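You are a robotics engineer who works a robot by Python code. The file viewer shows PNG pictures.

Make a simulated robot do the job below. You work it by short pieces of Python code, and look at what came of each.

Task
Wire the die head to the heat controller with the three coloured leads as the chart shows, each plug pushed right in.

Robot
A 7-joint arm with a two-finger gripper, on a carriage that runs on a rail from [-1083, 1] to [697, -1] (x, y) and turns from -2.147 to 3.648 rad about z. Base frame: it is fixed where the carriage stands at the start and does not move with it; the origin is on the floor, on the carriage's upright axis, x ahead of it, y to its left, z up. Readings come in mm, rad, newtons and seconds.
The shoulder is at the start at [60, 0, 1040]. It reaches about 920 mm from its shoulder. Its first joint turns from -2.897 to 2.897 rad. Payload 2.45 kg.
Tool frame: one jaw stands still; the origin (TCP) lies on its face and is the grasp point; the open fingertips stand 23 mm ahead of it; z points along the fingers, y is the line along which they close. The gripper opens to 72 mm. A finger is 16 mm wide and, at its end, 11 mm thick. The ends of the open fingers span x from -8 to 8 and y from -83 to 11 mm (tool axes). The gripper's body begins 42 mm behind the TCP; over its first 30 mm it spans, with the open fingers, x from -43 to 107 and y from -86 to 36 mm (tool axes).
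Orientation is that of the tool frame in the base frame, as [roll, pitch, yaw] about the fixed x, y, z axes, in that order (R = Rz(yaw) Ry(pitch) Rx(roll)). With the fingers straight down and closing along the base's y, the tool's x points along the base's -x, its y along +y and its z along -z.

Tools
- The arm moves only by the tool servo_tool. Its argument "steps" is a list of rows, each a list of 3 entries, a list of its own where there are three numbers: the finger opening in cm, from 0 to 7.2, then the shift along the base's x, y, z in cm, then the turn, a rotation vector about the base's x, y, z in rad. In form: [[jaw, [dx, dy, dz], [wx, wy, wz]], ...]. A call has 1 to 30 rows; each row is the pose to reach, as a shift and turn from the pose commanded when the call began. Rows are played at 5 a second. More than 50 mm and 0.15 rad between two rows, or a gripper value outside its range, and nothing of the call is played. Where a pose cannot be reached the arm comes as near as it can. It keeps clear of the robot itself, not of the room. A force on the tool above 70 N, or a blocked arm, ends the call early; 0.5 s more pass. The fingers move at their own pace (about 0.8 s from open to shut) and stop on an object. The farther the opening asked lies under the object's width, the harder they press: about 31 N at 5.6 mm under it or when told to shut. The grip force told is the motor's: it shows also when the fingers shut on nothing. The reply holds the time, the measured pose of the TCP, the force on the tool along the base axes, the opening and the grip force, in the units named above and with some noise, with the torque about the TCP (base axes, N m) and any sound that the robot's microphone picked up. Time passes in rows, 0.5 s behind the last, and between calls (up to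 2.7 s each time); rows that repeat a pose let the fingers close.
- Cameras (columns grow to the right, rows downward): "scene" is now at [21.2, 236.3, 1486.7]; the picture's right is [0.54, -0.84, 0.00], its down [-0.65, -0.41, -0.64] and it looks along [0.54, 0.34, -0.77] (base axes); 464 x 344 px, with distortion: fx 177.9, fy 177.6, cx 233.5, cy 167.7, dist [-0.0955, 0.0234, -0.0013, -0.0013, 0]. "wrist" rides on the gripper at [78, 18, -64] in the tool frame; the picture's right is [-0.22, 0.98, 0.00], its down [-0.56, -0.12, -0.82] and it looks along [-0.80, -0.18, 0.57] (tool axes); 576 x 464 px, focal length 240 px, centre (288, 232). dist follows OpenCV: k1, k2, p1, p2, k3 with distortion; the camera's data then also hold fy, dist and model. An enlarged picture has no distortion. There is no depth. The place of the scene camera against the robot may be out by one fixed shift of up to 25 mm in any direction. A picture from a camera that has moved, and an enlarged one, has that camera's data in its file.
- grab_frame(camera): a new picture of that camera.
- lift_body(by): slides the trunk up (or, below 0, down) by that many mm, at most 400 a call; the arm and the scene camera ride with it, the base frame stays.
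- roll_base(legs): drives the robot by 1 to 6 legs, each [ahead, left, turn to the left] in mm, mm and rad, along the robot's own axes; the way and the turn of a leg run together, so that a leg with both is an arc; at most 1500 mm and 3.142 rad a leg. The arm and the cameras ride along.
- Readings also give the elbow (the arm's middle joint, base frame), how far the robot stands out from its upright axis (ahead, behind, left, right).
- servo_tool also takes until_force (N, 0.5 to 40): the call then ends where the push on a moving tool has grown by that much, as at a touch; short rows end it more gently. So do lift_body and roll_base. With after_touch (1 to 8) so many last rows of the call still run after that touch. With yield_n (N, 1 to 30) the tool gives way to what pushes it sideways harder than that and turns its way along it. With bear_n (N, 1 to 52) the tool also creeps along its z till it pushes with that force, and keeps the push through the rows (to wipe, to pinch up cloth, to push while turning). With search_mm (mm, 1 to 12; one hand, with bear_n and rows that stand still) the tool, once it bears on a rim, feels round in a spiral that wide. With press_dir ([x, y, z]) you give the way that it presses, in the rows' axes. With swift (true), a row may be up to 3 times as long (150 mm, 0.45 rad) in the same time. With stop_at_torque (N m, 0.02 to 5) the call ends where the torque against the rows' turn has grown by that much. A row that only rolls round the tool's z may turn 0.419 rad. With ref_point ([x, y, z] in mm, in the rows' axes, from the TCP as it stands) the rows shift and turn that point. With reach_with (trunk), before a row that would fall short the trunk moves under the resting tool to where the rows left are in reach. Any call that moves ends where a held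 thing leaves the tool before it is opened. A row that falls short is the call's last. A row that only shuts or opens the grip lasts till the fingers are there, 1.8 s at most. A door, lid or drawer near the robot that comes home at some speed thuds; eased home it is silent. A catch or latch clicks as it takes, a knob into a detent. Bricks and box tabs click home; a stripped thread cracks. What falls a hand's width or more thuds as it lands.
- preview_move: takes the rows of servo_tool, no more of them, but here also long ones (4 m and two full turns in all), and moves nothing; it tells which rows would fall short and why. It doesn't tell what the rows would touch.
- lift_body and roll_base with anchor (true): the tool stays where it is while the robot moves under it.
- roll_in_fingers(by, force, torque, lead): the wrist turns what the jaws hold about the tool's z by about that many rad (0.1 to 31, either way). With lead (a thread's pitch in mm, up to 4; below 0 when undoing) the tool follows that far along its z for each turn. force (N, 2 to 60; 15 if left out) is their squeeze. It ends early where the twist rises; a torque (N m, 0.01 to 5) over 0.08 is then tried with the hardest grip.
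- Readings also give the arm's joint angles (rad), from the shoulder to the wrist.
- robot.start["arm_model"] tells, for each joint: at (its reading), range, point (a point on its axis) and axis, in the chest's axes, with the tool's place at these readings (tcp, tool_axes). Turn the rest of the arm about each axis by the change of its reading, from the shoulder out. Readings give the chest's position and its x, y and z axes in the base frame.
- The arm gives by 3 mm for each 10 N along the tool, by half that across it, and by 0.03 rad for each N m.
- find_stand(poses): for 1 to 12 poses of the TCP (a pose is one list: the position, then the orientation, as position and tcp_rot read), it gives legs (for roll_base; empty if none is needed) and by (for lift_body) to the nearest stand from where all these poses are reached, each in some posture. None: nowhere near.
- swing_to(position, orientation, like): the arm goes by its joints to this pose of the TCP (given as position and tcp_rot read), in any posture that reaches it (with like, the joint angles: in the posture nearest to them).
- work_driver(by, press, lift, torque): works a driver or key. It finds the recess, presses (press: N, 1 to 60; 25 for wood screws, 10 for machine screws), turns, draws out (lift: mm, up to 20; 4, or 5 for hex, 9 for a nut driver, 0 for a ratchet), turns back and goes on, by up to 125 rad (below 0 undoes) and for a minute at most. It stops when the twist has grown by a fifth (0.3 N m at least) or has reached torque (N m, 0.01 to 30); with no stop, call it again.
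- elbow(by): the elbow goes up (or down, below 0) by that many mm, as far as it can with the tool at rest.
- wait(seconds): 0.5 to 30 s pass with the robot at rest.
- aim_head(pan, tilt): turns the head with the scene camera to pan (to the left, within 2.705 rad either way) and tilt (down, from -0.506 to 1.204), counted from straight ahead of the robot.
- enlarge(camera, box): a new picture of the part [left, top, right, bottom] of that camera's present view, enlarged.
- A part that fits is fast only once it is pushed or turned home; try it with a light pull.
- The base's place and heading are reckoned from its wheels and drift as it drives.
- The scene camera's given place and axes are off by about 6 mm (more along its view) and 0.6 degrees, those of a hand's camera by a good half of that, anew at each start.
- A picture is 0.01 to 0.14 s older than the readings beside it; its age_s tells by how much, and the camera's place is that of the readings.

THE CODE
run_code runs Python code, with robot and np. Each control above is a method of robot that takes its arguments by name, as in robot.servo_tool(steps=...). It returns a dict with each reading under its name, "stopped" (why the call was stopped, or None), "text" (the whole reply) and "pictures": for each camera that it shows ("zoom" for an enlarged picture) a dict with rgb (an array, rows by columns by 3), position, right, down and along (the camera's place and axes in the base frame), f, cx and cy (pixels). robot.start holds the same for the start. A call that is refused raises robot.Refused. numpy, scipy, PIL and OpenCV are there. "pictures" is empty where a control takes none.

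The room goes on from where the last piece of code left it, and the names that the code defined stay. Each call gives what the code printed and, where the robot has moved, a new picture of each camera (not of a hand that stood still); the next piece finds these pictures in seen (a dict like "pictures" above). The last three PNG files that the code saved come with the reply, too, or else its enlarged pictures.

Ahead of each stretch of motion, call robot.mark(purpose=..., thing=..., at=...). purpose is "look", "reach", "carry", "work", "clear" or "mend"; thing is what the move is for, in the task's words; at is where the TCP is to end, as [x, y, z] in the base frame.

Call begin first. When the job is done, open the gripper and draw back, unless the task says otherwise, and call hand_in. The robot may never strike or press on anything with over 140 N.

Request:
begin()

```text
The code runs in /workdir/runs/start0.
clock: 0.0
position: [359.1, 37.0, 1209.7]
tcp_rot: [-3.141, 0.0, -3.141]
wrist_force: [-0.2, -0.2, 0.1]
torque: [-0.02, 0.01, 0.03]
width: 72.2
grasp_force: 0.0
joint angles: [-0.815, -0.178, -0.586, 2.004, -0.552, 1.532, -0.183]
elbow: [51.5, -43.1, 1443.7]
trunk travel left (down, up): [-523.0, 67.0]
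robot x, y, heading: [2.4, 1.9, -0.0]
stands out: [907.0, 1293.0, 261.0, 219.0]
chest position: [1.2, 0.1, 1039.6]
chest axes: [[1.0, 0.0, 0.0], [0.0, 1.0, 0.0], [0.0, 0.0, 1.0]]
head pan, tilt: [0.565, 0.881]
at 0 s; pictures: scene, wrist
```

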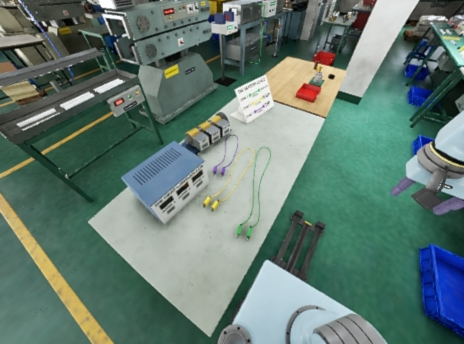

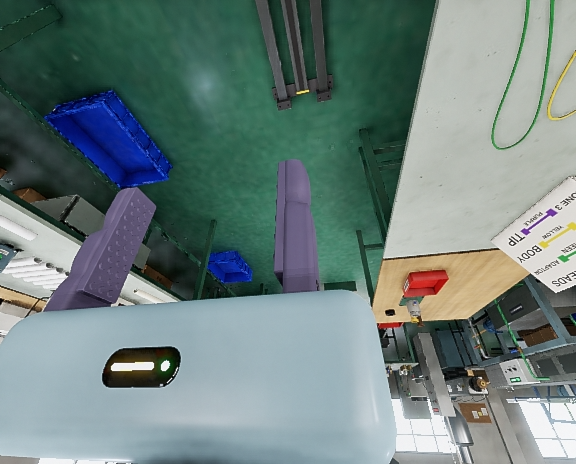

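```python
import numpy as np, cv2
from PIL import Image
print(robot.start.keys())
for k,v in robot.start.items():
    if k not in('pictures','text'): print(k,v)
for k,p in robot.start['pictures'].items():
    print(k,{a:b for a,b in p.items() if a!='rgb'})
r=robot.enlarge(camera='scene',box=[110,70,290,250])
print(r['text'])
r=robot.enlarge(camera='scene',box=[225,70,285,130])
r=robot.enlarge(camera='scene',box=[130,150,220,230])
```

```text
dict_keys(['stopped', 'text', 'clock', 'position', 'tcp_rot', 'wrist_force', 'torque', 'width', 'grasp_force', 'joint angles', 'elbow', 'trunk travel left (down, up)', 'robot x, y, heading', 'stands out', 'chest position', 'chest axes', 'head pan, tilt', 'pictures', 'arm_model'])
stopped None
clock 0.0
position [359.1, 37.0, 1209.7]
tcp_rot [-3.141, 0.0, -3.141]
wrist_force [-0.2, -0.2, 0.1]
torque [-0.02, 0.01, 0.03]
width 72.2
grasp_force 0.0
joint angles [-0.815, -0.178, -0.586, 2.004, -0.552, 1.532, -0.183]
elbow [51.5, -43.1, 1443.7]
trunk travel left (down, up) [-523.0, 67.0]
robot x, y, heading [2.4, 1.9, -0.0]
stands out [907.0, 1293.0, 261.0, 219.0]
chest position [1.2, 0.1, 1039.6]
chest axes [[1.0, 0.0, 0.0], [0.0, 1.0, 0.0], [0.0, 0.0, 1.0]]
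head pan, tilt [0.565, 0.881]
arm_model {'at': [-0.81524, -0.17872, -0.58556, 2.00451, -0.551, 1.53222, -0.18256], 'range': [[-2.86234, 2.86234], [-1.46608, 2.05949], [-2.56563, 2.56563], [0.03491, 2.56563], [-2.86234, 2.86234], [-2.86234, 2.86234], [-3.00197, 3.00197]], 'point': [[60.0, 0.0, -168.4], [60.0, 0.0, 0.0], [45.2, -15.7, 119.8], [47.5, -44.2, 405.1], [154.8, -19.0, 412.7], [359.1, 36.6, 351.2], [359.1, 36.6, 281.2]], 'axis': [[0.0, 0.0, -1.0], [-0.7279, 0.6857, 0.0], [-0.1219, -0.1294, 0.9841], [-0.2337, 0.9673, 0.0982], [0.9266, 0.2522, -0.279], [0.1574, 0.8515, -0.5001], [0.0, 0.0001, -1.0]], 'slides': [False, False, False, False, False, False, False], 'tcp': [359.1, 36.6, 169.6], 'tool_axes': [[-1.0, 0.0002, 0.0], [0.0002, 1.0, 0.0001], [0.0, 0.0001, -1.0]]}
scene {'position': array([  21.2,  236.3, 1486.7]), 'right': array([ 0.5364, -0.844 ,  0.    ]), 'down': array([-0.6508, -0.4136, -0.6367]), 'along': array([ 0.5374,  0.3415, -0.7711]), 'f': 177.9, 'cx': 233.5, 'cy': 167.7, 'fy': 177.6, 'dist': array([-0.0955,  0.0234, -0.0013, -0.0013,  0.    ]), 'model': 'radial', 'age_s': 0.037}
wrist {'position': array([ 280.2,   52.6, 1274. ]), 'right': array([ 2.170e-01,  9.762e-01, -8.000e-04]), 'down': array([ 0.5605, -0.1239,  0.8189]), 'along': array([ 0.7992, -0.1782, -0.574 ]), 'f': 240.2, 'cx': 288.0, 'cy': 232.0, 'age_s': 0.048}
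1.81 times; it has an f, cx and cy of its own
at 0 s; pictures: 002_zoom.png, 003_zoom.png, 004_zoom.png
```

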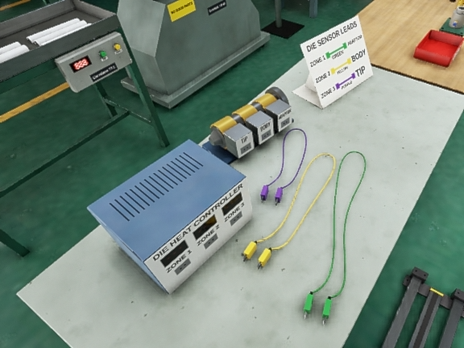

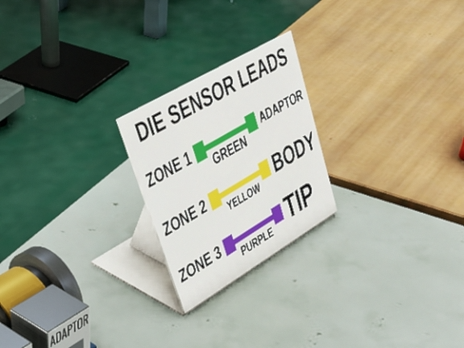

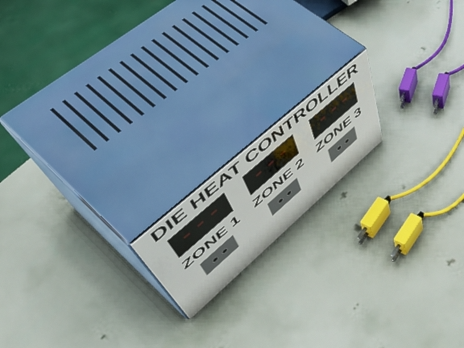

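```python
Z={}
def zoom(name,cam,box):
    r=robot.enlarge(camera=cam,box=box)
    Z[name]=r['pictures']['zoom']
    return Z[name]
zoom('die','scene',[180,105,240,165])
zoom('yel','scene',[190,160,240,215])
zoom('grn','scene',[225,210,265,250])
for k,p in Z.items(): print(k,{a:b for a,b in p.items() if a!='rgb'},p['rgb'].shape)
```

```text
die {'position': array([  21.2,  236.3, 1486.7]), 'right': array([ 0.5364, -0.844 ,  0.    ]), 'down': array([-0.6508, -0.4136, -0.6367]), 'along': array([ 0.5374,  0.3415, -0.7711]), 'f': 1010.7, 'cx': 367.8, 'cy': 363.0, 'age_s': 0.037} (348, 464, 3)
yel {'position': array([  21.2,  236.3, 1486.7]), 'right': array([ 0.5364, -0.844 ,  0.    ]), 'down': array([-0.6508, -0.4136, -0.6367]), 'along': array([ 0.5374,  0.3415, -0.7711]), 'f': 1110.7, 'cx': 348.5, 'cy': 48.1, 'age_s': 0.037} (348, 464, 3)
grn {'position': array([  21.2,  236.3, 1486.7]), 'right': array([ 0.5364, -0.844 ,  0.    ]), 'down': array([-0.6508, -0.4136, -0.6367]), 'along': array([ 0.5374,  0.3415, -0.7711]), 'f': 1475.2, 'cx': 133.7, 'cy': -353.4, 'age_s': 0.037} (348, 464, 3)
at 0 s; pictures: 005_zoom.png, 006_zoom.png, 007_zoom.png
```

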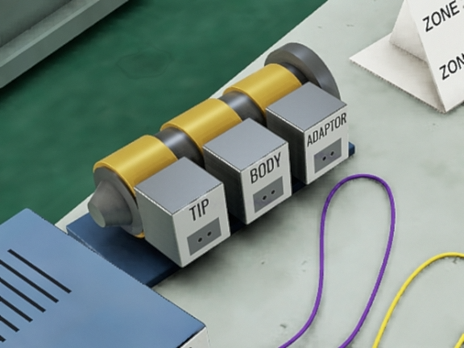

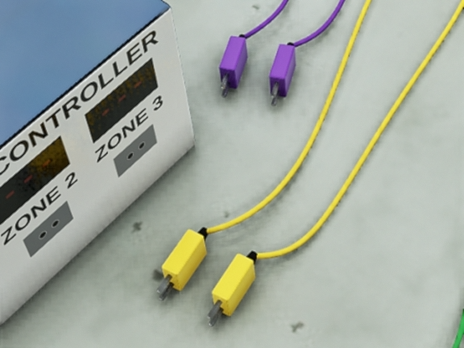

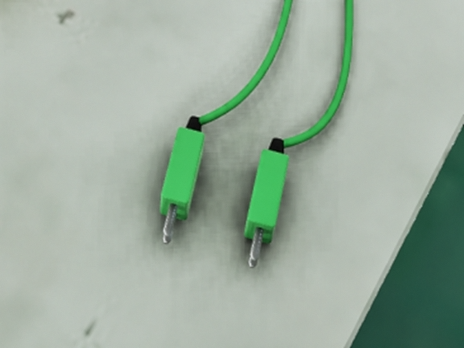

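```python
def ray(p,u,v):
    if 'dist' in p:
        K=np.array([[p['f'],0,p['cx']],[0,p['fy'],p['cy']],[0,0,1]])
        x,y=cv2.undistortPoints(np.array([[[u,v]]],float),K,np.array(p['dist']))[0,0]
    else:
        x=(u-p['cx'])/p['f']; y=(v-p['cy'])/p['f']
    d=p['along']+x*p['right']+y*p['down']
    return np.array(p['position'],float),d/np.linalg.norm(d)
def onz(p,u,v,z):
    o,d=ray(p,u,v); return o+d*(z-o[2])/d[2]
def onplane(p,u,v,P,n):
    o,d=ray(p,u,v); return o+d*np.dot(np.array(P)-o,n)/np.dot(d,n)
def tri(obs):
    A=np.zeros((3,3));b=np.zeros(3);R=[]
    for p,u,v in obs:
        o,d=ray(p,u,v);M=np.eye(3)-np.outer(d,d);A+=M;b+=M@o;R.append((o,M))
    X=np.linalg.solve(A,b)
    return X,[round(float(np.linalg.norm(M@(X-o))),2) for o,M in R]
def proj(p,X):
    d=np.array(X,float)-p['position']
    x=d@p['right']/(d@p['along']);y=d@p['down']/(d@p['along'])
    if 'dist' in p:
        k1,k2,p1,p2,k3=p['dist'];r2=x*x+y*y;s=1+k1*r2+k2*r2*r2+k3*r2**3
        x,y=x*s+2*p1*x*y+p2*(r2+2*x*x),y*s+p1*(r2+2*y*y)+2*p2*x*y
        return np.array([p['cx']+p['f']*x,p['cy']+p['fy']*y])
    return np.array([p['cx']+p['f']*x,p['cy']+p['f']*y])
np.set_printoptions(precision=2,suppress=True,linewidth=150)
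def show(p,name,s=2,box=None,pts=None,grid=50):
    im=p['rgb'].copy()
    if box is None: box=[0,0,im.shape[1],im.shape[0]]
    x0,y0,x1,y1=box
    im=cv2.resize(im[y0:y1,x0:x1],None,fx=s,fy=s,interpolation=cv2.INTER_CUBIC)
    if grid:
        for x in range((x0//grid+1)*grid,x1,grid):
            X=int((x-x0+.5)*s);cv2.line(im,(X,0),(X,8),(255,0,0),1);cv2.putText(im,str(x),(X-12,20),0,0.4,(255,0,0),1)
        for y in range((y0//grid+1)*grid,y1,grid):
            Y=int((y-y0+.5)*s);cv2.line(im,(0,Y),(8,Y),(255,0,0),1);cv2.putText(im,str(y),(10,Y+4),0,0.4,(255,0,0),1)
    if pts is not None:
        for q in pts:
            cv2.drawMarker(im,(int(round((q[0]-x0+.5)*s-.5)),int(round((q[1]-y0+.5)*s-.5))),(255,0,255),cv2.MARKER_CROSS,9,1)
    Image.fromarray(im).save(name+'.png')
zoom('s_chart','scene',[225,70,300,160])
zoom('w_chart','wrist',[440,100,576,300])
show(Z['s_chart'],'a');show(Z['w_chart'],'b')
```

```text
at 0 s; pictures: a.png, b.png
```

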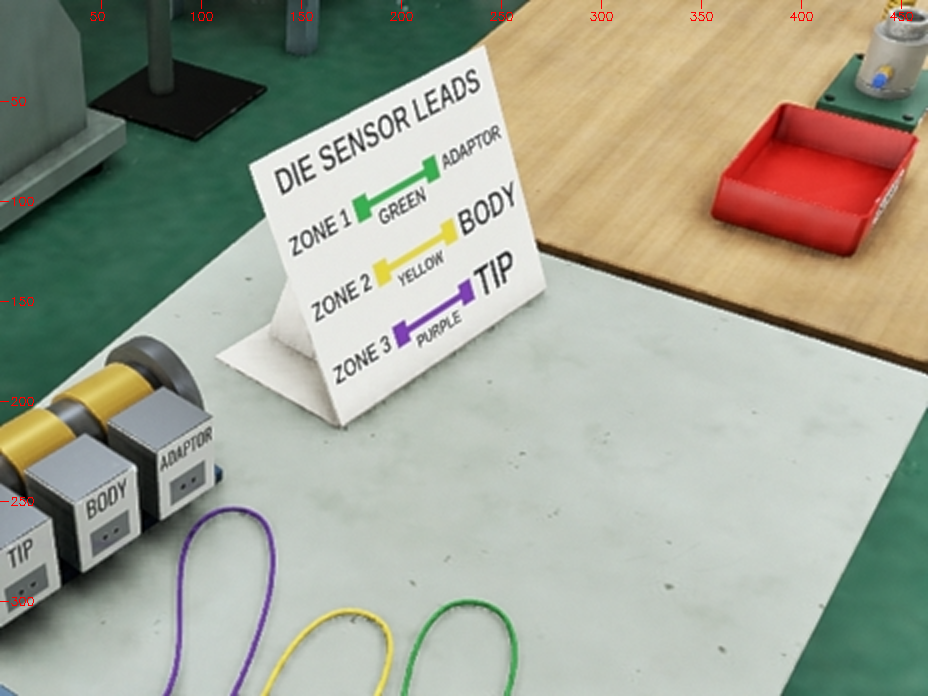

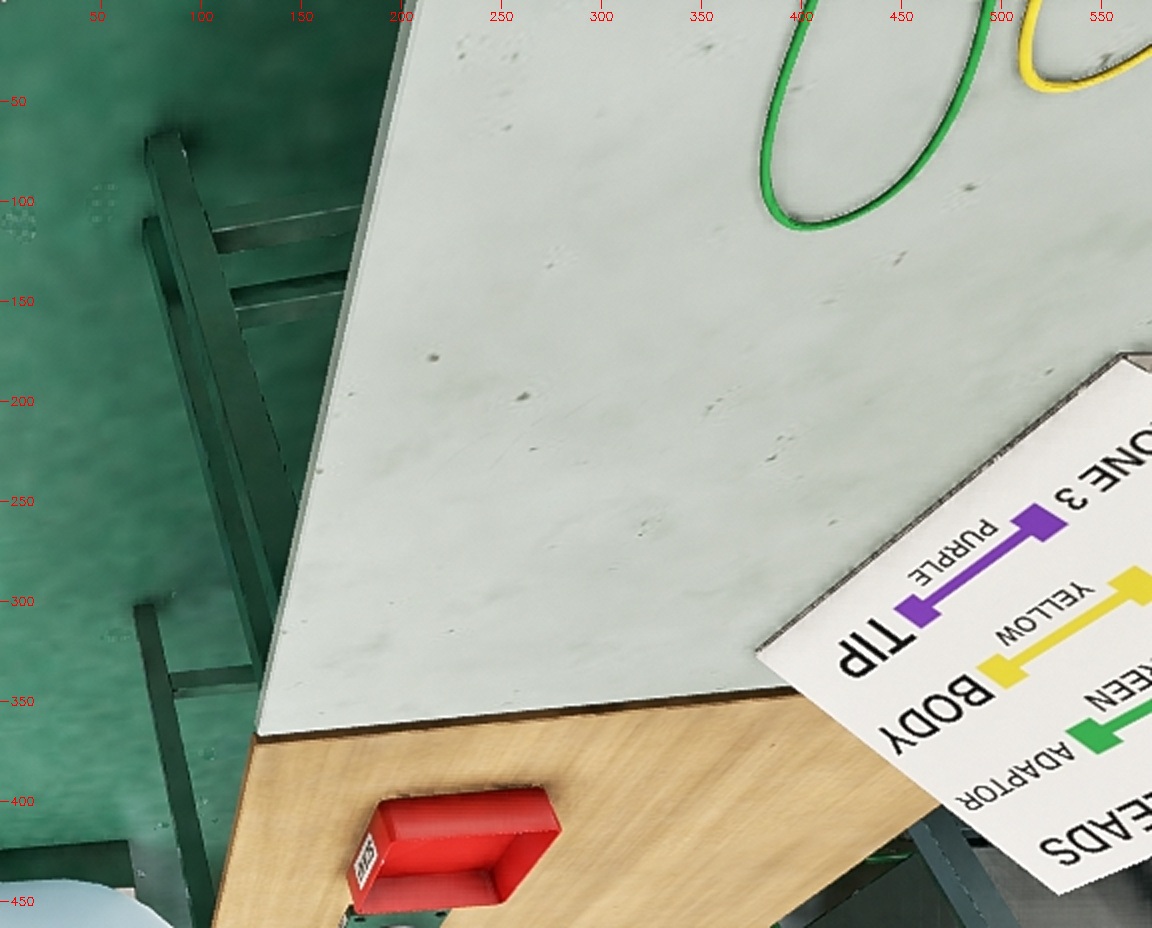

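```python
S=Z['s_chart'];W=Z['w_chart']
for n,a,b in [('chartBR',(545,290),(757,652)),('chartBL',(343,425),(1124,355)),('chartTR',(485,46),(1059,894)),('spot1',(669,586),(523,397)),('spot2',(722,649),(433,357)),('spot3',(412,582),(969,188)),('spot4',(447,560),(899,259))]:
    print(n,tri([(S,a[0]/2,a[1]/2),(W,b[0]/2,b[1]/2)]))
```

```text
chartBR (array([1128.09,  596.86,  809.82]), [2.41, 2.41])
chartBL (array([835.55, 651.28, 814.71]), [0.24, 0.24])
chartTR (array([1143.01,  696.22, 1002.5 ]), [3.16, 3.16])
spot1 (array([817.3 , 354.66, 797.25]), [1.33, 1.33])
spot2 (array([777.07, 298.37, 794.17]), [0.8, 0.8])
spot3 (array([709.8 , 519.12, 802.93]), [0.7, 0.7])
spot4 (array([747.28, 508.13, 803.25]), [1.81, 1.81])
at 0 s; pictures: none, as the robot has not moved
```

```python
TZ=800
zoom('ctl','scene',[150,160,215,225])
zoom('all','scene',[110,100,290,250])
show(Z['ctl'],'a');show(Z['yel'],'b');show(Z['die'],'c')
g=Z['grn'];y=Z['yel']
for n,p,uv in [('g1 rear',g,(190,130)),('g1 front',g,(175,202)),('g2 rear',g,(274,153)),('g2 front',g,(261,225)),
  ('y1 rear',y,(195,233)),('y1 front',y,(171,270)),('y2 rear',y,(245,256)),('y2 front',y,(221,296)),
  ('p1 rear',y,(237,38)),('p1 front',y,(228,68)),('p2 rear',y,(286,45)),('p2 front',y,(277,76))]:
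    print(n,onz(p,*uv,TZ+20))
sc=robot.start['pictures']['scene']
for uv in [(89,221),(210,337),(325,119)]: print(onz(sc,*uv,TZ))
```

```text
g1 rear [255.71 354.54 820.  ]
g1 front [223.95 343.25 820.  ]
g2 rear [267.09 316.64 820.  ]
g2 front [235.77 305.86 820.  ]
y1 rear [290.99 532.21 820.  ]
y1 front [259.93 528.53 820.  ]
y2 rear [294.99 492.96 820.  ]
y2 front [262.54 488.96 820.  ]
p1 rear [447.6  610.88 820.  ]
p1 front [419.55 598.96 820.  ]
p2 rear [462.33 574.4  820.  ]
p2 front [433.3  562.79 820.  ]
[-74.63 897.24 800.  ]
[-81.09 251.94 800.  ]
[1191.04  247.37  800.  ]
at 0 s; pictures: a.png, b.png, c.png
```

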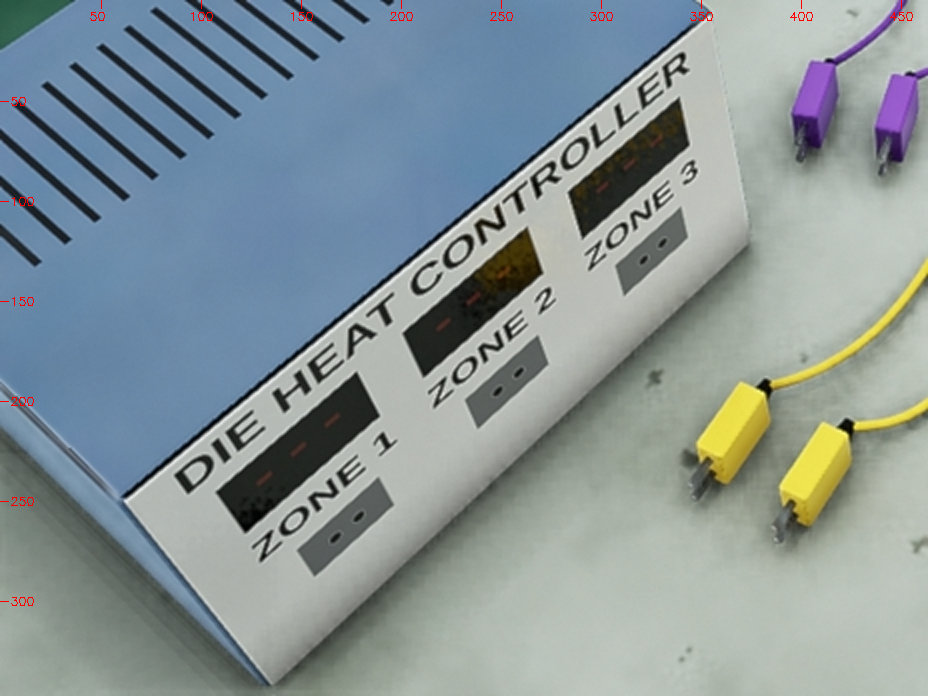

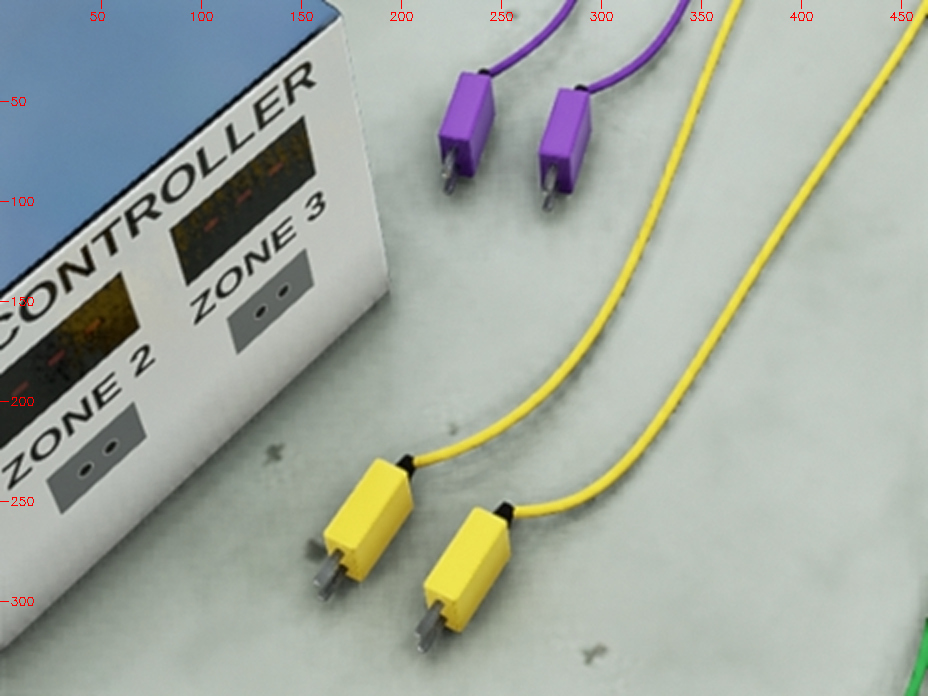

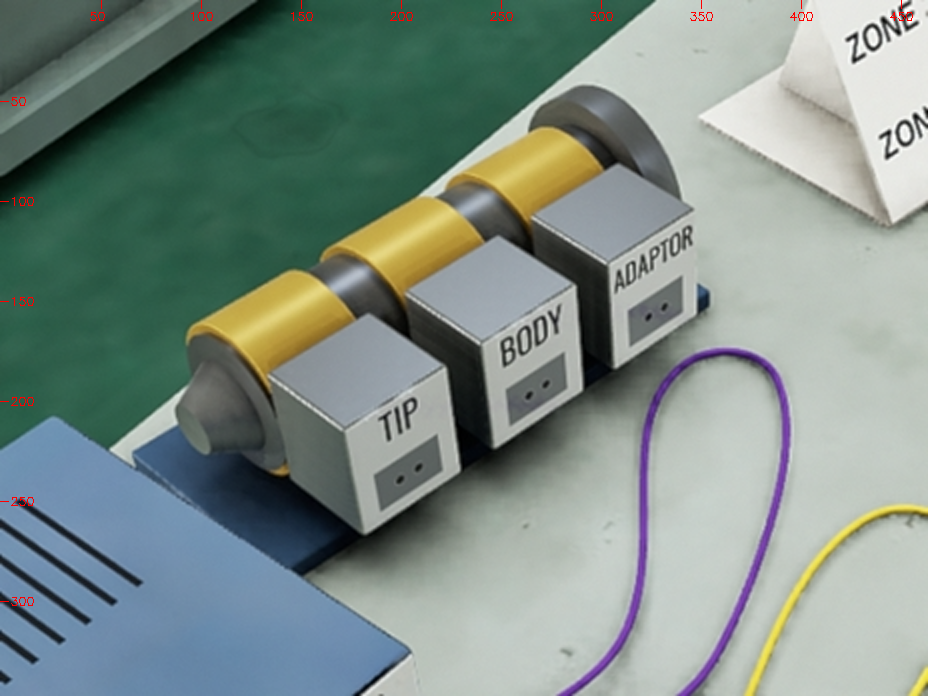

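```python
c=Z['ctl'];d=Z['die']
A=onz(c,270/2,683/2,TZ);B=onz(c,748/2,245/2,TZ);print(A,B,np.linalg.norm(B-A))
t=(B-A)/np.linalg.norm(B-A);n=np.array([t[1],-t[0],0]);print(t,n)
for nm,uv in [('TL',(125,498)),('TR',(706,12)),('z1a',(335,538)),('z1b',(358,517)),('z2a',(497,391)),('z2b',(518,373)),('z3a',(643,259)),('z3b',(662,243)),('pl',(297,548)),('pl',(315,575)),('pl',(393,507)),('pl',(379,477))]:
    print(nm,onplane(c,uv[0]/2,uv[1]/2,A,n))
for zb in (TZ,TZ+12):
    A2=onz(d,364/2,533/2,zb);B2=onz(d,697/2,315/2,zb);print(A2,B2)
    t2=(B2-A2)/np.linalg.norm(B2-A2);n2=np.array([t2[1],-t2[0],0]);print(t2)
    for nm,uv in [('TL',(345,430)),('TR',(694,208)),('ta',(400,479)),('tb',(418,467)),('ba',(529,395)),('bb',(546,384)),('aa',(648,316)),('ab',(664,306))]:
        print(nm,onplane(d,uv[0]/2,uv[1]/2,A2,n2))
print(onz(d,305/2,578/2,TZ),onz(d,709/2,308/2,TZ))
zoom('y2','scene',[198,192,224,214]);show(Z['y2'],'a')
zoom('p2','scene',[208,160,234,180]);show(Z['p2'],'b')
w=robot.start['pictures']['wrist']
zoom('wf','wrist',[20,130,400,420]);show(Z['wf'],'c')
```

```text
[ 99.37 617.34 800.  ] [356.84 587.01 800.  ] 259.2513511636228
[ 0.99 -0.12  0.  ] [-0.12 -0.99  0.  ]
TL [ 99.93 617.27 951.07]
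TR [357.86 586.88 956.38]
z1a [145.99 611.85 847.72]
z1b [156.67 610.59 848.03]
z2a [224.56 602.59 849.49]
z2b [235.22 601.33 849.13]
z3a [303.08 593.34 850.97]
z3b [313.76 592.08 850.46]
pl [133.32 613.34 860.16]
pl [133.3  613.34 837.38]
pl [169.35 609.09 836.4 ]
pl [170.2  608.99 859.53]
[505.48 754.62 800.  ] [726.99 709.03 800.  ]
[ 0.98 -0.2   0.  ]
TL [506.26 754.46 865.19]
TR [726.29 709.17 868.28]
ta [530.28 749.52 818.08]
tb [541.27 747.26 818.3 ]
ba [611.54 732.79 818.51]
bb [622.72 730.49 818.52]
aa [692.38 716.15 819.88]
ab [703.68 713.83 819.68]
[497.02 745.57 812.  ] [714.66 700.77 812.  ]
[ 0.98 -0.2   0.  ]
TL [497.79 745.41 876.06]
TR [713.97 700.91 879.08]
ta [521.38 740.55 829.76]
tb [532.19 738.33 829.98]
ba [601.22 724.12 830.18]
bb [612.21 721.86 830.2 ]
aa [680.65 707.77 831.54]
ab [691.76 705.48 831.34]
[467.43 759.11 800.  ] [735.26 706.82 800.  ]
at 0 s; pictures: a.png, b.png, c.png
```

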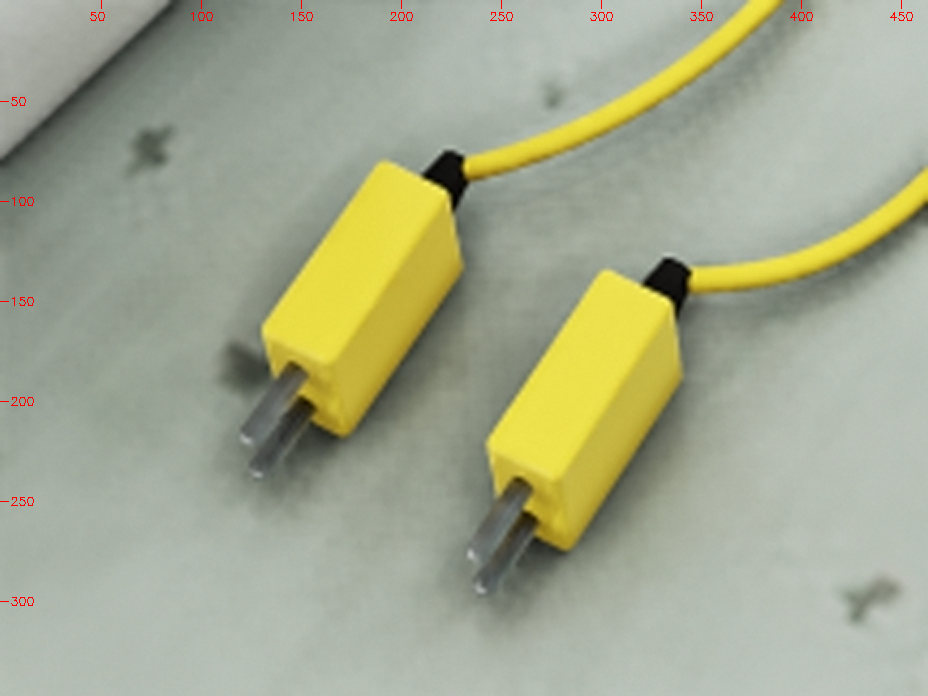

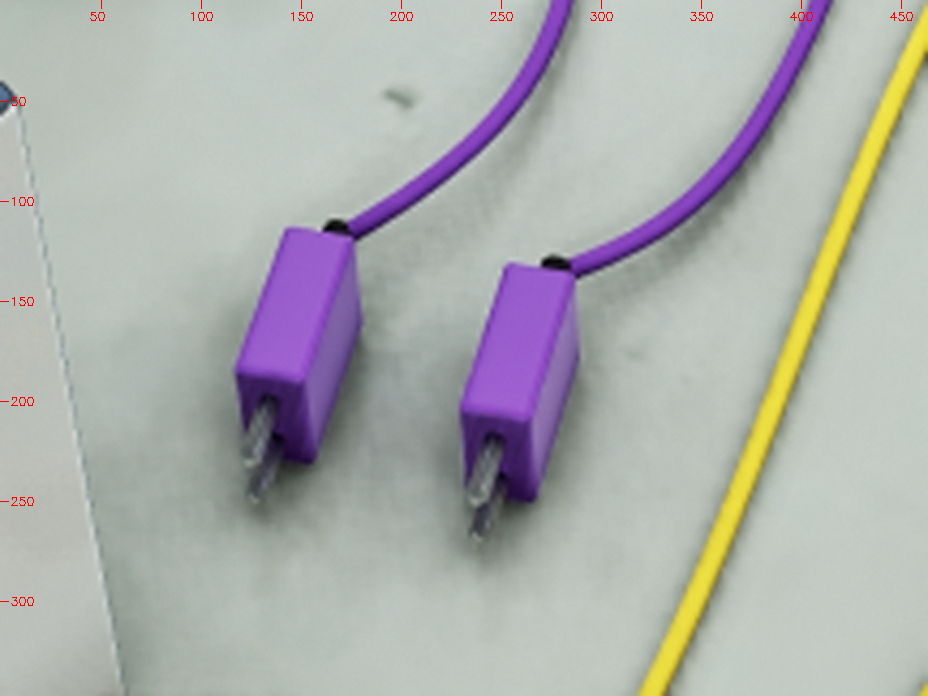

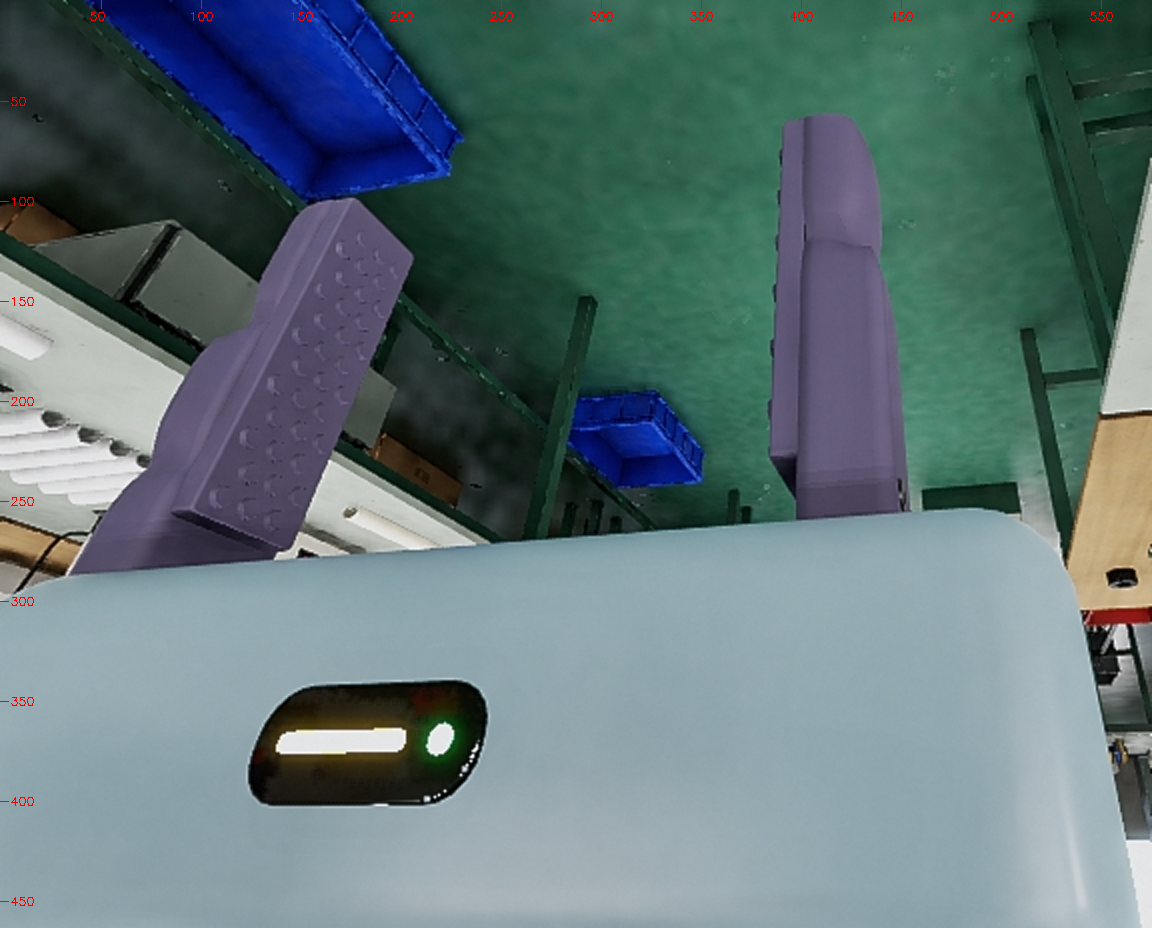

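```python
zoom('hand','scene',[370,100,464,240]);show(Z['hand'],'a')
zoom('arm','scene',[200,200,464,344]);show(Z['arm'],'b')
zoom('s1','scene',[156,196,180,216]);show(Z['s1'],'c')
```

```text
at 0 s; pictures: a.png, b.png, c.png
```

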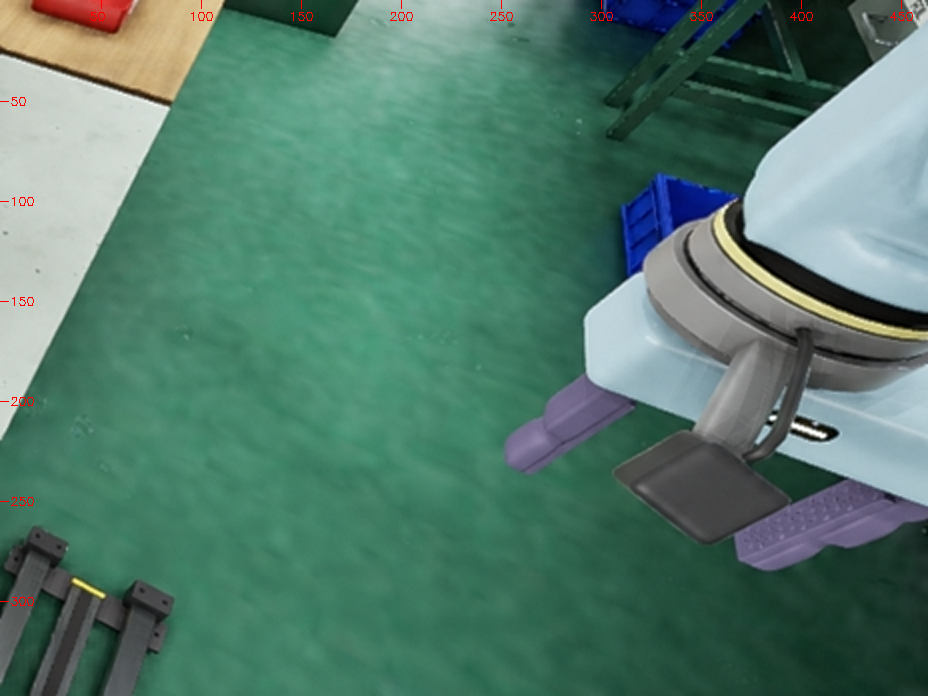

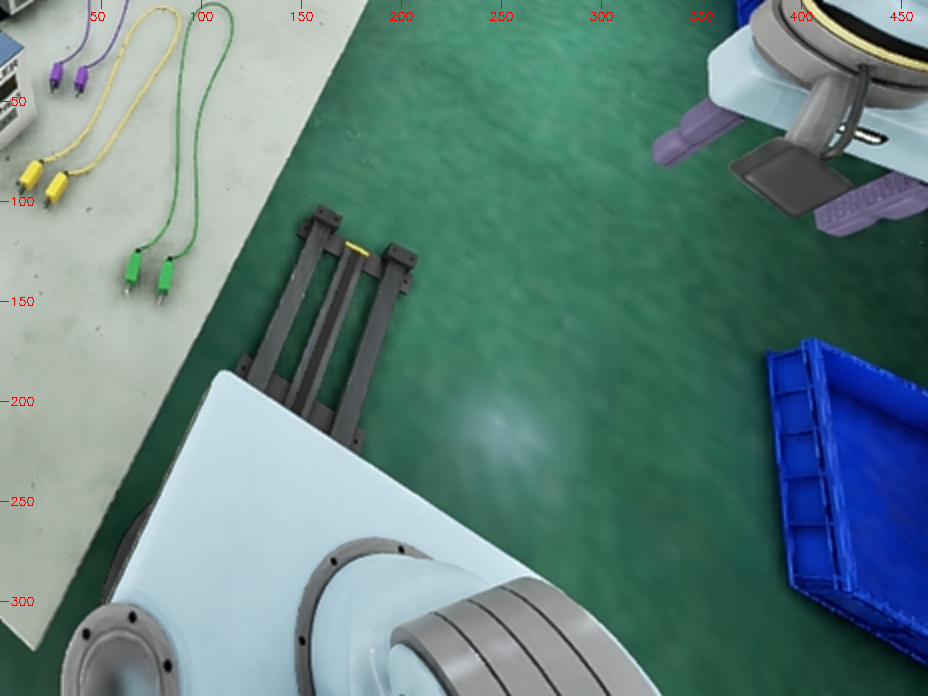

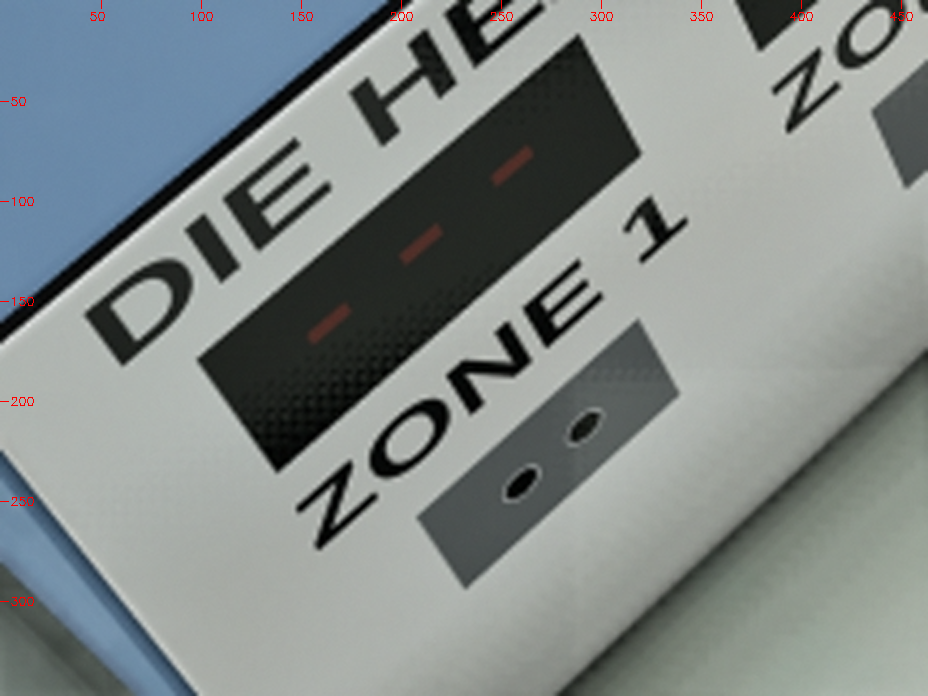

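```python
from scipy.spatial.transform import Rotation as Rot
from scipy.optimize import least_squares
h=Z['hand'];P0=np.array(robot.start['position']);R0=Rot.from_euler('xyz',robot.start['tcp_rot']).as_matrix()
def T(X): return R0.T@(X-P0)
def raydist(uv):
    o,dd=ray(h,uv[0]/2,uv[1]/2);o=T(o);dd=R0.T@dd
    s=-(o[:2]@dd[:2])/(dd[:2]@dd[:2]);X=o+s*dd;return X,np.linalg.norm(X[:2])
for uv in [(680,228),(722,205),(770,150),(850,85),(920,30)]: print(uv,raydist(uv))
pts=[]
for q in [(0,0,0),(8,0,23),(-8,0,23),(8,11,23),(-8,11,23),(8,-72,23),(-8,-72,23),(78,18,-64),(43,36,-42),(-43,36,-42),(107,18,-42),(107,18,-72)]:
    uv=proj(h,P0+R0@np.array(q));pts.append(uv);print(q,uv*2)
for zz,rr in [(-90,45)]:
    for a in np.arange(0,6.28,.2): pts.append(proj(h,P0+R0@np.array([rr*np.cos(a),rr*np.sin(a),zz])))
show(h,'a',pts=pts)
wf=Z['wf'];pts=[]
for q in [(0,0,0),(8,0,23),(-8,0,23),(8,11,23),(8,-72,23),(-8,-72,23),(8,-83,23),(8,0,-23),(8,-72,-23),(-8,-72,-23),(43,36,-42),(43,-86,-42),(30,30,-42),(30,-80,-42)]:
    uv=proj(wf,P0+R0@np.array(q));pts.append(uv);print(q,uv*2)
show(wf,'b',pts=pts)
```

```text
(680, 228) (array([-15.05,  31.66, -83.76]), np.float64(35.05251334072111))
(722, 205) (array([-14.16,  29.31, -96.21]), np.float64(32.54702282014041))
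(770, 150) (array([ -15.37,   32.56, -117.07]), np.float64(36.00374091695393))
(850, 85) (array([ -15.33,   32.43, -141.  ]), np.float64(35.874056674409964))
(920, 30) (array([ -15.18,   32.02, -158.86]), np.float64(35.43124650877989))
(0, 0, 0) [595.09 427.92]
(8, 0, 23) [551.61 470.55]
(-8, 0, 23) [551.28 443.45]
(8, 11, 23) [521.37 458.56]
(-8, 11, 23) [521.79 432.05]
(8, -72, 23) [767.31 556.02]
(-8, -72, 23) [761.24 524.6 ]
(78, 18, -64) [706.46 469.66]
(43, 36, -42) [574.6  404.16]
(-43, 36, -42) [569.52 259.43]
(107, 18, -42) [650.33 576.34]
(107, 18, -72) [745.25 532.88]
(0, 0, 0) [826.18 287.54]
(8, 0, 23) [813.79 135.42]
(-8, 0, 23) [834.36 209.51]
(8, 11, 23) [886.48 122.53]
(8, -72, 23) [395.53 209.64]
(-8, -72, 23) [453.71 269.66]
(8, -83, 23) [339.23 219.63]
(8, 0, -23) [814.14 402.35]
(8, -72, -23) [280.76 461.28]
(-8, -72, -23) [366.55 506.3 ]
(43, 36, -42) [1345.64  320.2 ]
(43, -86, -42) [-303.73  510.97]
(30, 30, -42) [1177.01  441.96]
(30, -80, -42) [-61.09 556.06]
at 0 s; pictures: a.png, b.png
```

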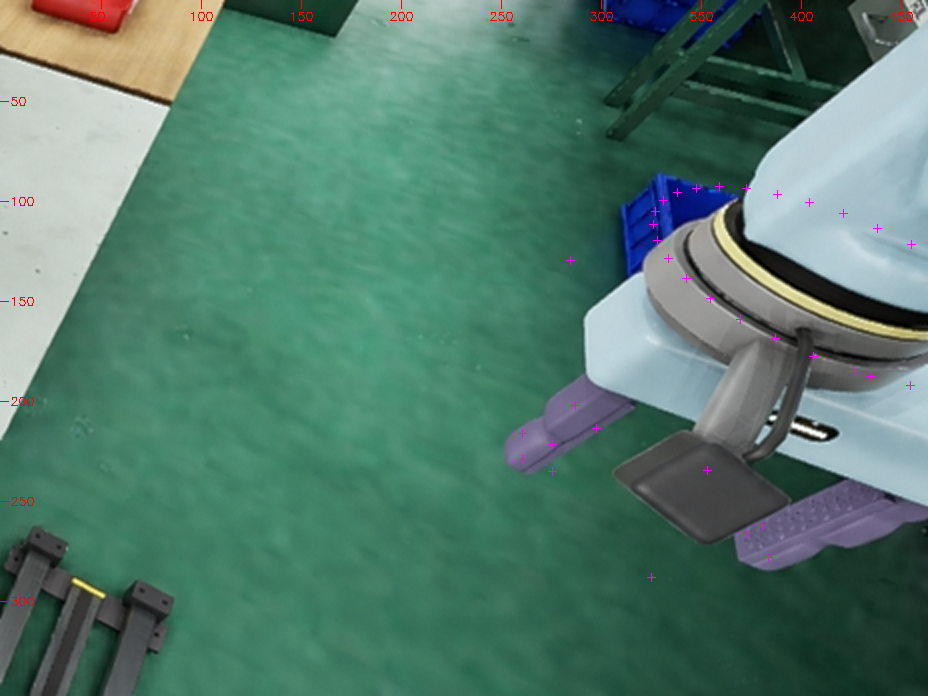

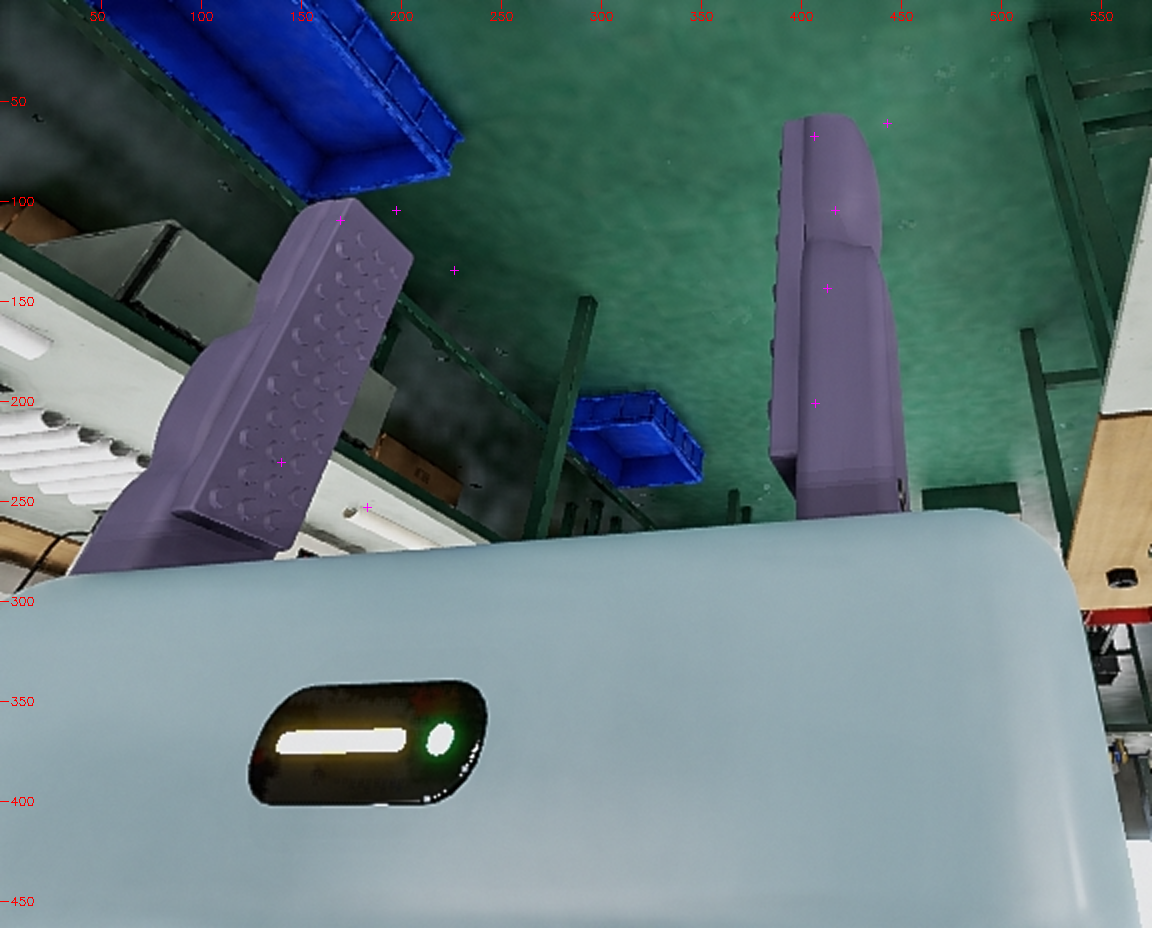

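```python
UP=np.array([0,0,1.])
def Rtool(psi,th,roll=0):
    psi=np.radians(psi);th=np.radians(th)
    a=np.array([np.cos(psi),np.sin(psi),0])
    z=np.cos(th)*a-np.sin(th)*UP;x=np.sin(th)*a+np.cos(th)*UP
    R=np.c_[x,np.cross(z,x),z]
    return Rot.from_rotvec(a*np.radians(roll)).as_matrix()@R
def eul(R): return Rot.from_matrix(R).as_euler('xyz')
TH=35
keys={'g2':([265,325,822],199),'g1':([253,362,822],199),'y2':([292,500,822],187),'y1':([288,540,822],187),'p2':([460,580,822],202),'p1':([445,617,822],202),
'z1':([160,578,858],83),'z2':([238,569,858],83),'z3':([317,560,858],83),'tip':([525,700,858],78),'body':([603,684,858],78),'ad':([680,668,858],78)}
poses=[list(map(float,p))+list(map(float,eul(Rtool(ps,TH)))) for p,ps in keys.values()]
try:
    r=robot.find_stand(poses=poses);print(r['text'])
except Exception as e: print(e)
a=Z['arm']
for zz in (850,871):
  print([onz(a,u/2,v/2,zz) for u,v in [(222,370),(105,600),(530,575),(120,665),(380,540)]])
```

```text
legs: [[376.1, -0.4, 0.0]]
by: -100.0
[array([187.68, 212.71, 850.  ]), array([-18.92, 220.16, 850.  ]), array([185.72, -73.25, 850.  ]), array([-43.67, 190.06, 850.  ]), array([140.71,  39.65, 850.  ])]
[array([182.19, 213.49, 871.  ]), array([-17.59, 220.69, 871.  ]), array([180.29, -63.04, 871.  ]), array([-41.53, 191.58, 871.  ]), array([136.77,  46.13, 871.  ])]
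at 0 s; pictures: scene, wrist
```

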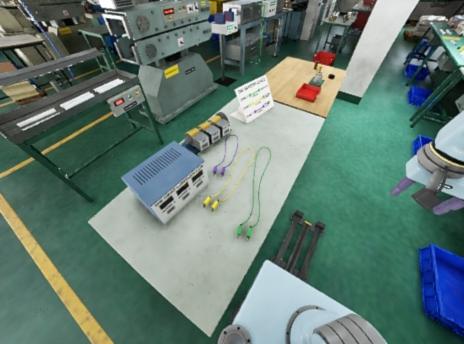

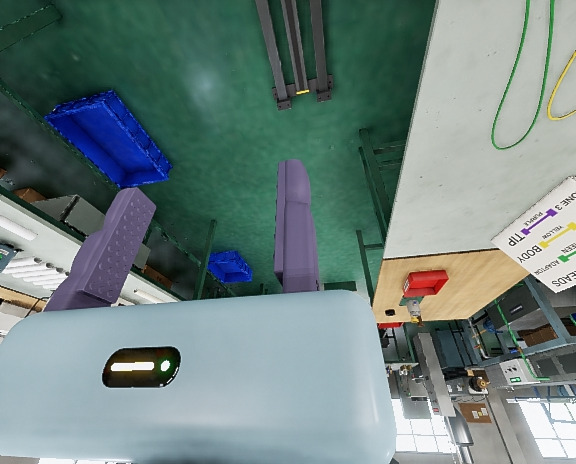

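```python
AM=robot.start['arm_model']
Q0=np.array(AM['at']);AX=np.array(AM['axis']);PT=np.array(AM['point']);RNG=np.array(AM['range'])
def fk(q,chest=(1.2,0.1,1039.6)):
    R=np.eye(3);t=np.zeros(3);pts=[]
    for i in range(7):
        pts.append(R@PT[i]+t)
        Ri=Rot.from_rotvec(AX[i]/np.linalg.norm(AX[i])*(q[i]-Q0[i])).as_matrix()
        t=t+R@(PT[i]-Ri@PT[i]);R=R@Ri
    c=np.array(chest)
    return R@np.array(AM['tcp'])+t+c,R@np.array(AM['tool_axes']).T,np.array(pts)+c
def rows_to(P,R,ways,off=np.zeros(3)):
    return [[j/10,list(map(float,(np.array(p)-off-P)/10)),list(map(float,Rot.from_matrix(Rr@R.T).as_rotvec()))] for p,Rr,j in ways]
def lift(k,dz,back=0):
    p,ps=keys[k];R=Rtool(ps,TH);a=np.array([np.cos(np.radians(ps)),np.sin(np.radians(ps)),0])
    return (np.array(p)+UP*dz-a*back,R,50)
for x0 in (200,280):
    ways=[([x0+400,200,1100],Rtool(190,60),50),lift('g2',100),lift('g2',0),lift('g2',100),lift('ad',50,80),lift('ad',0),lift('ad',50,80),lift('g1',100),lift('g1',0),lift('g1',100),lift('z1',30,60),lift('z1',0)]
    r=robot.preview_move(steps=rows_to(P0,R0,ways,np.array([x0,0,0])));print(x0,r['text'])
```

```text
200 every row is in reach
280 every row is in reach
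at 0 s; pictures: scene, wrist
```

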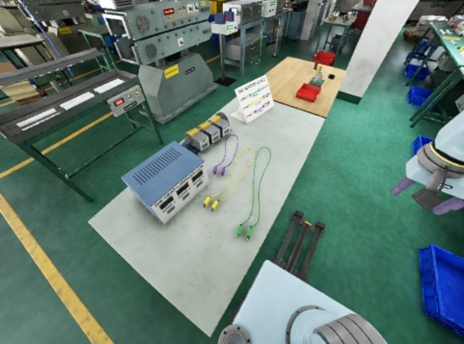

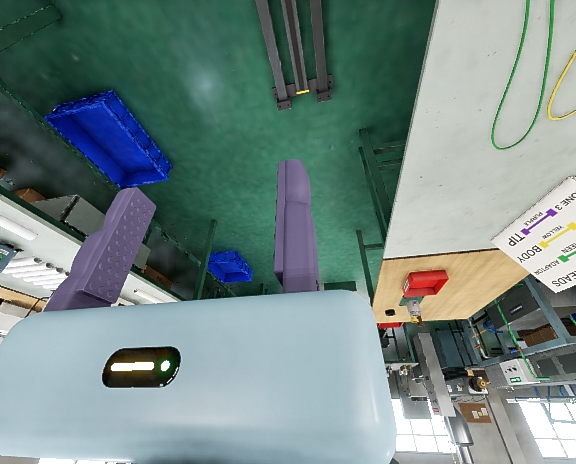

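```python
for x0 in (240,280):
  for seq in (['y2','body','y1','z2'],['p2','z3','p1','tip']):
    ways=[([x0+400,200,1100],Rtool(190,60),50)]
    for k in seq:
        ways+= [lift(k,100),lift(k,0),lift(k,100)] if k[0] in 'ypg' else [lift(k,50,80),lift(k,0),lift(k,50,80)]
    r=robot.preview_move(steps=rows_to(P0,R0,ways,np.array([x0,0,0])));print(x0,r['text'])
def ik(P,R,q0,chest):
    q=np.array(q0,float)
    for it in range(60):
        p,Rr,_=fk(q,chest)
        e=np.r_[(P-p)/300,Rot.from_matrix(R@Rr.T).as_rotvec()]
        if np.linalg.norm(e)<2e-4:break
        J=np.zeros((6,7))
        for i in range(7):
            qq=q.copy();qq[i]+=1e-5;p2,R2,_=fk(qq,chest)
            J[:,i]=np.r_[(p2-p)/300,Rot.from_matrix(R2@Rr.T).as_rotvec()]/1e-5
        dq=J.T@np.linalg.solve(J@J.T+1e-4*np.eye(6),e);q+=dq*min(1,.2/np.abs(dq).max())
    return q,np.linalg.norm(e)
from scipy.spatial.transform import Slerp
def sim(ways,x0,q=Q0):
    ch=(x0,0,1039.6);p,R,_=fk(q,ch)
    for P,Rr,nm in ways:
        sl=Slerp([0,1],Rot.from_matrix([R,Rr]))
        for s in np.linspace(0,1,12)[1:]:
            q,e=ik(p+(np.array(P)-p)*s,sl(s).as_matrix(),q,ch)
        p,R=np.array(P,float),Rr
        print(nm,q,round(e,4),fk(q,ch)[2][3],fk(q,ch)[2][5])
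sim([([660,200,1100],Rtool(190,60),'w')]+[(lift(k,0)[0],lift(k,0)[1],k) for k in ['g2','ad','g1','z1','y2','body','y1','z2','p2','z3','p1','tip']],260)
```

```text
240 every row is in reach
240 every row is in reach
280 every row is in reach
280 every row is in reach
w [-0.83  0.42 -0.49  1.76 -0.33  1.87 -0.52] 0.0 [ 466.1   132.65 1396.36] [ 749.42  215.78 1257.27]
g2 [-1.39  0.93 -0.05  2.22  0.73  1.16 -0.35] 0.0001 [ 385.71  342.67 1250.49] [405.65 373.45 926.17]
ad [-1.26  1.16 -0.47  1.34  2.03  0.7   0.86] 0.0 [ 453.4   362.89 1168.95] [649.09 522.49 962.17]
g1 [-1.48  0.95 -0.11  2.11  0.72  1.27 -0.31] 0.0001 [ 356.6   350.37 1244.83] [393.64 410.44 926.16]
z1 [-2.17  0.92 -0.28  1.97  3.49  0.71 -0.12] 0.0 [ 133.51  290.25 1256.84] [141.89 430.35 962.17]
y2 [-1.35  1.05 -0.01  1.7   0.64  1.35  0.03] 0.0001 [ 402.24  361.19 1209.88] [439.66 518.14 926.17]
body [-1.33  1.1  -0.34  1.45  2.28  0.58  0.65] 0.0001 [ 420.84  364.07 1192.9 ] [572.08 538.48 962.17]
y1 [-1.37  1.1  -0.    1.54  0.59  1.41  0.12] 0.0 [ 396.3   370.93 1190.61] [435.64 558.14 926.16]
z2 [-1.96  0.88 -0.2   2.08  3.25  0.85 -0.12] 0.0 [ 199.86  314.28 1269.83] [219.89 421.35 962.16]
p2 [-1.12  1.38  0.1   0.8  -0.19  2.1  -0.06] 0.0 [ 492.07  367.5  1079.03] [597.92 635.74 926.16]
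z3 [-1.67  0.85 -0.06  2.15  3.06  0.95 -0.23] 0.0 [ 290.15  329.56 1277.75] [298.89 412.35 962.16]
p1 [-1.17  1.55  0.19  0.39 -0.39  2.38 -0.07] 0.0001 [ 473.7   376.32 1008.34] [582.9  672.72 926.17]
tip [-1.31  1.04 -0.07  1.51  2.75  0.45  0.14] 0.0 [ 419.    356.61 1210.62] [494.09 554.49 962.16]
at 0 s; pictures: scene, wrist
```

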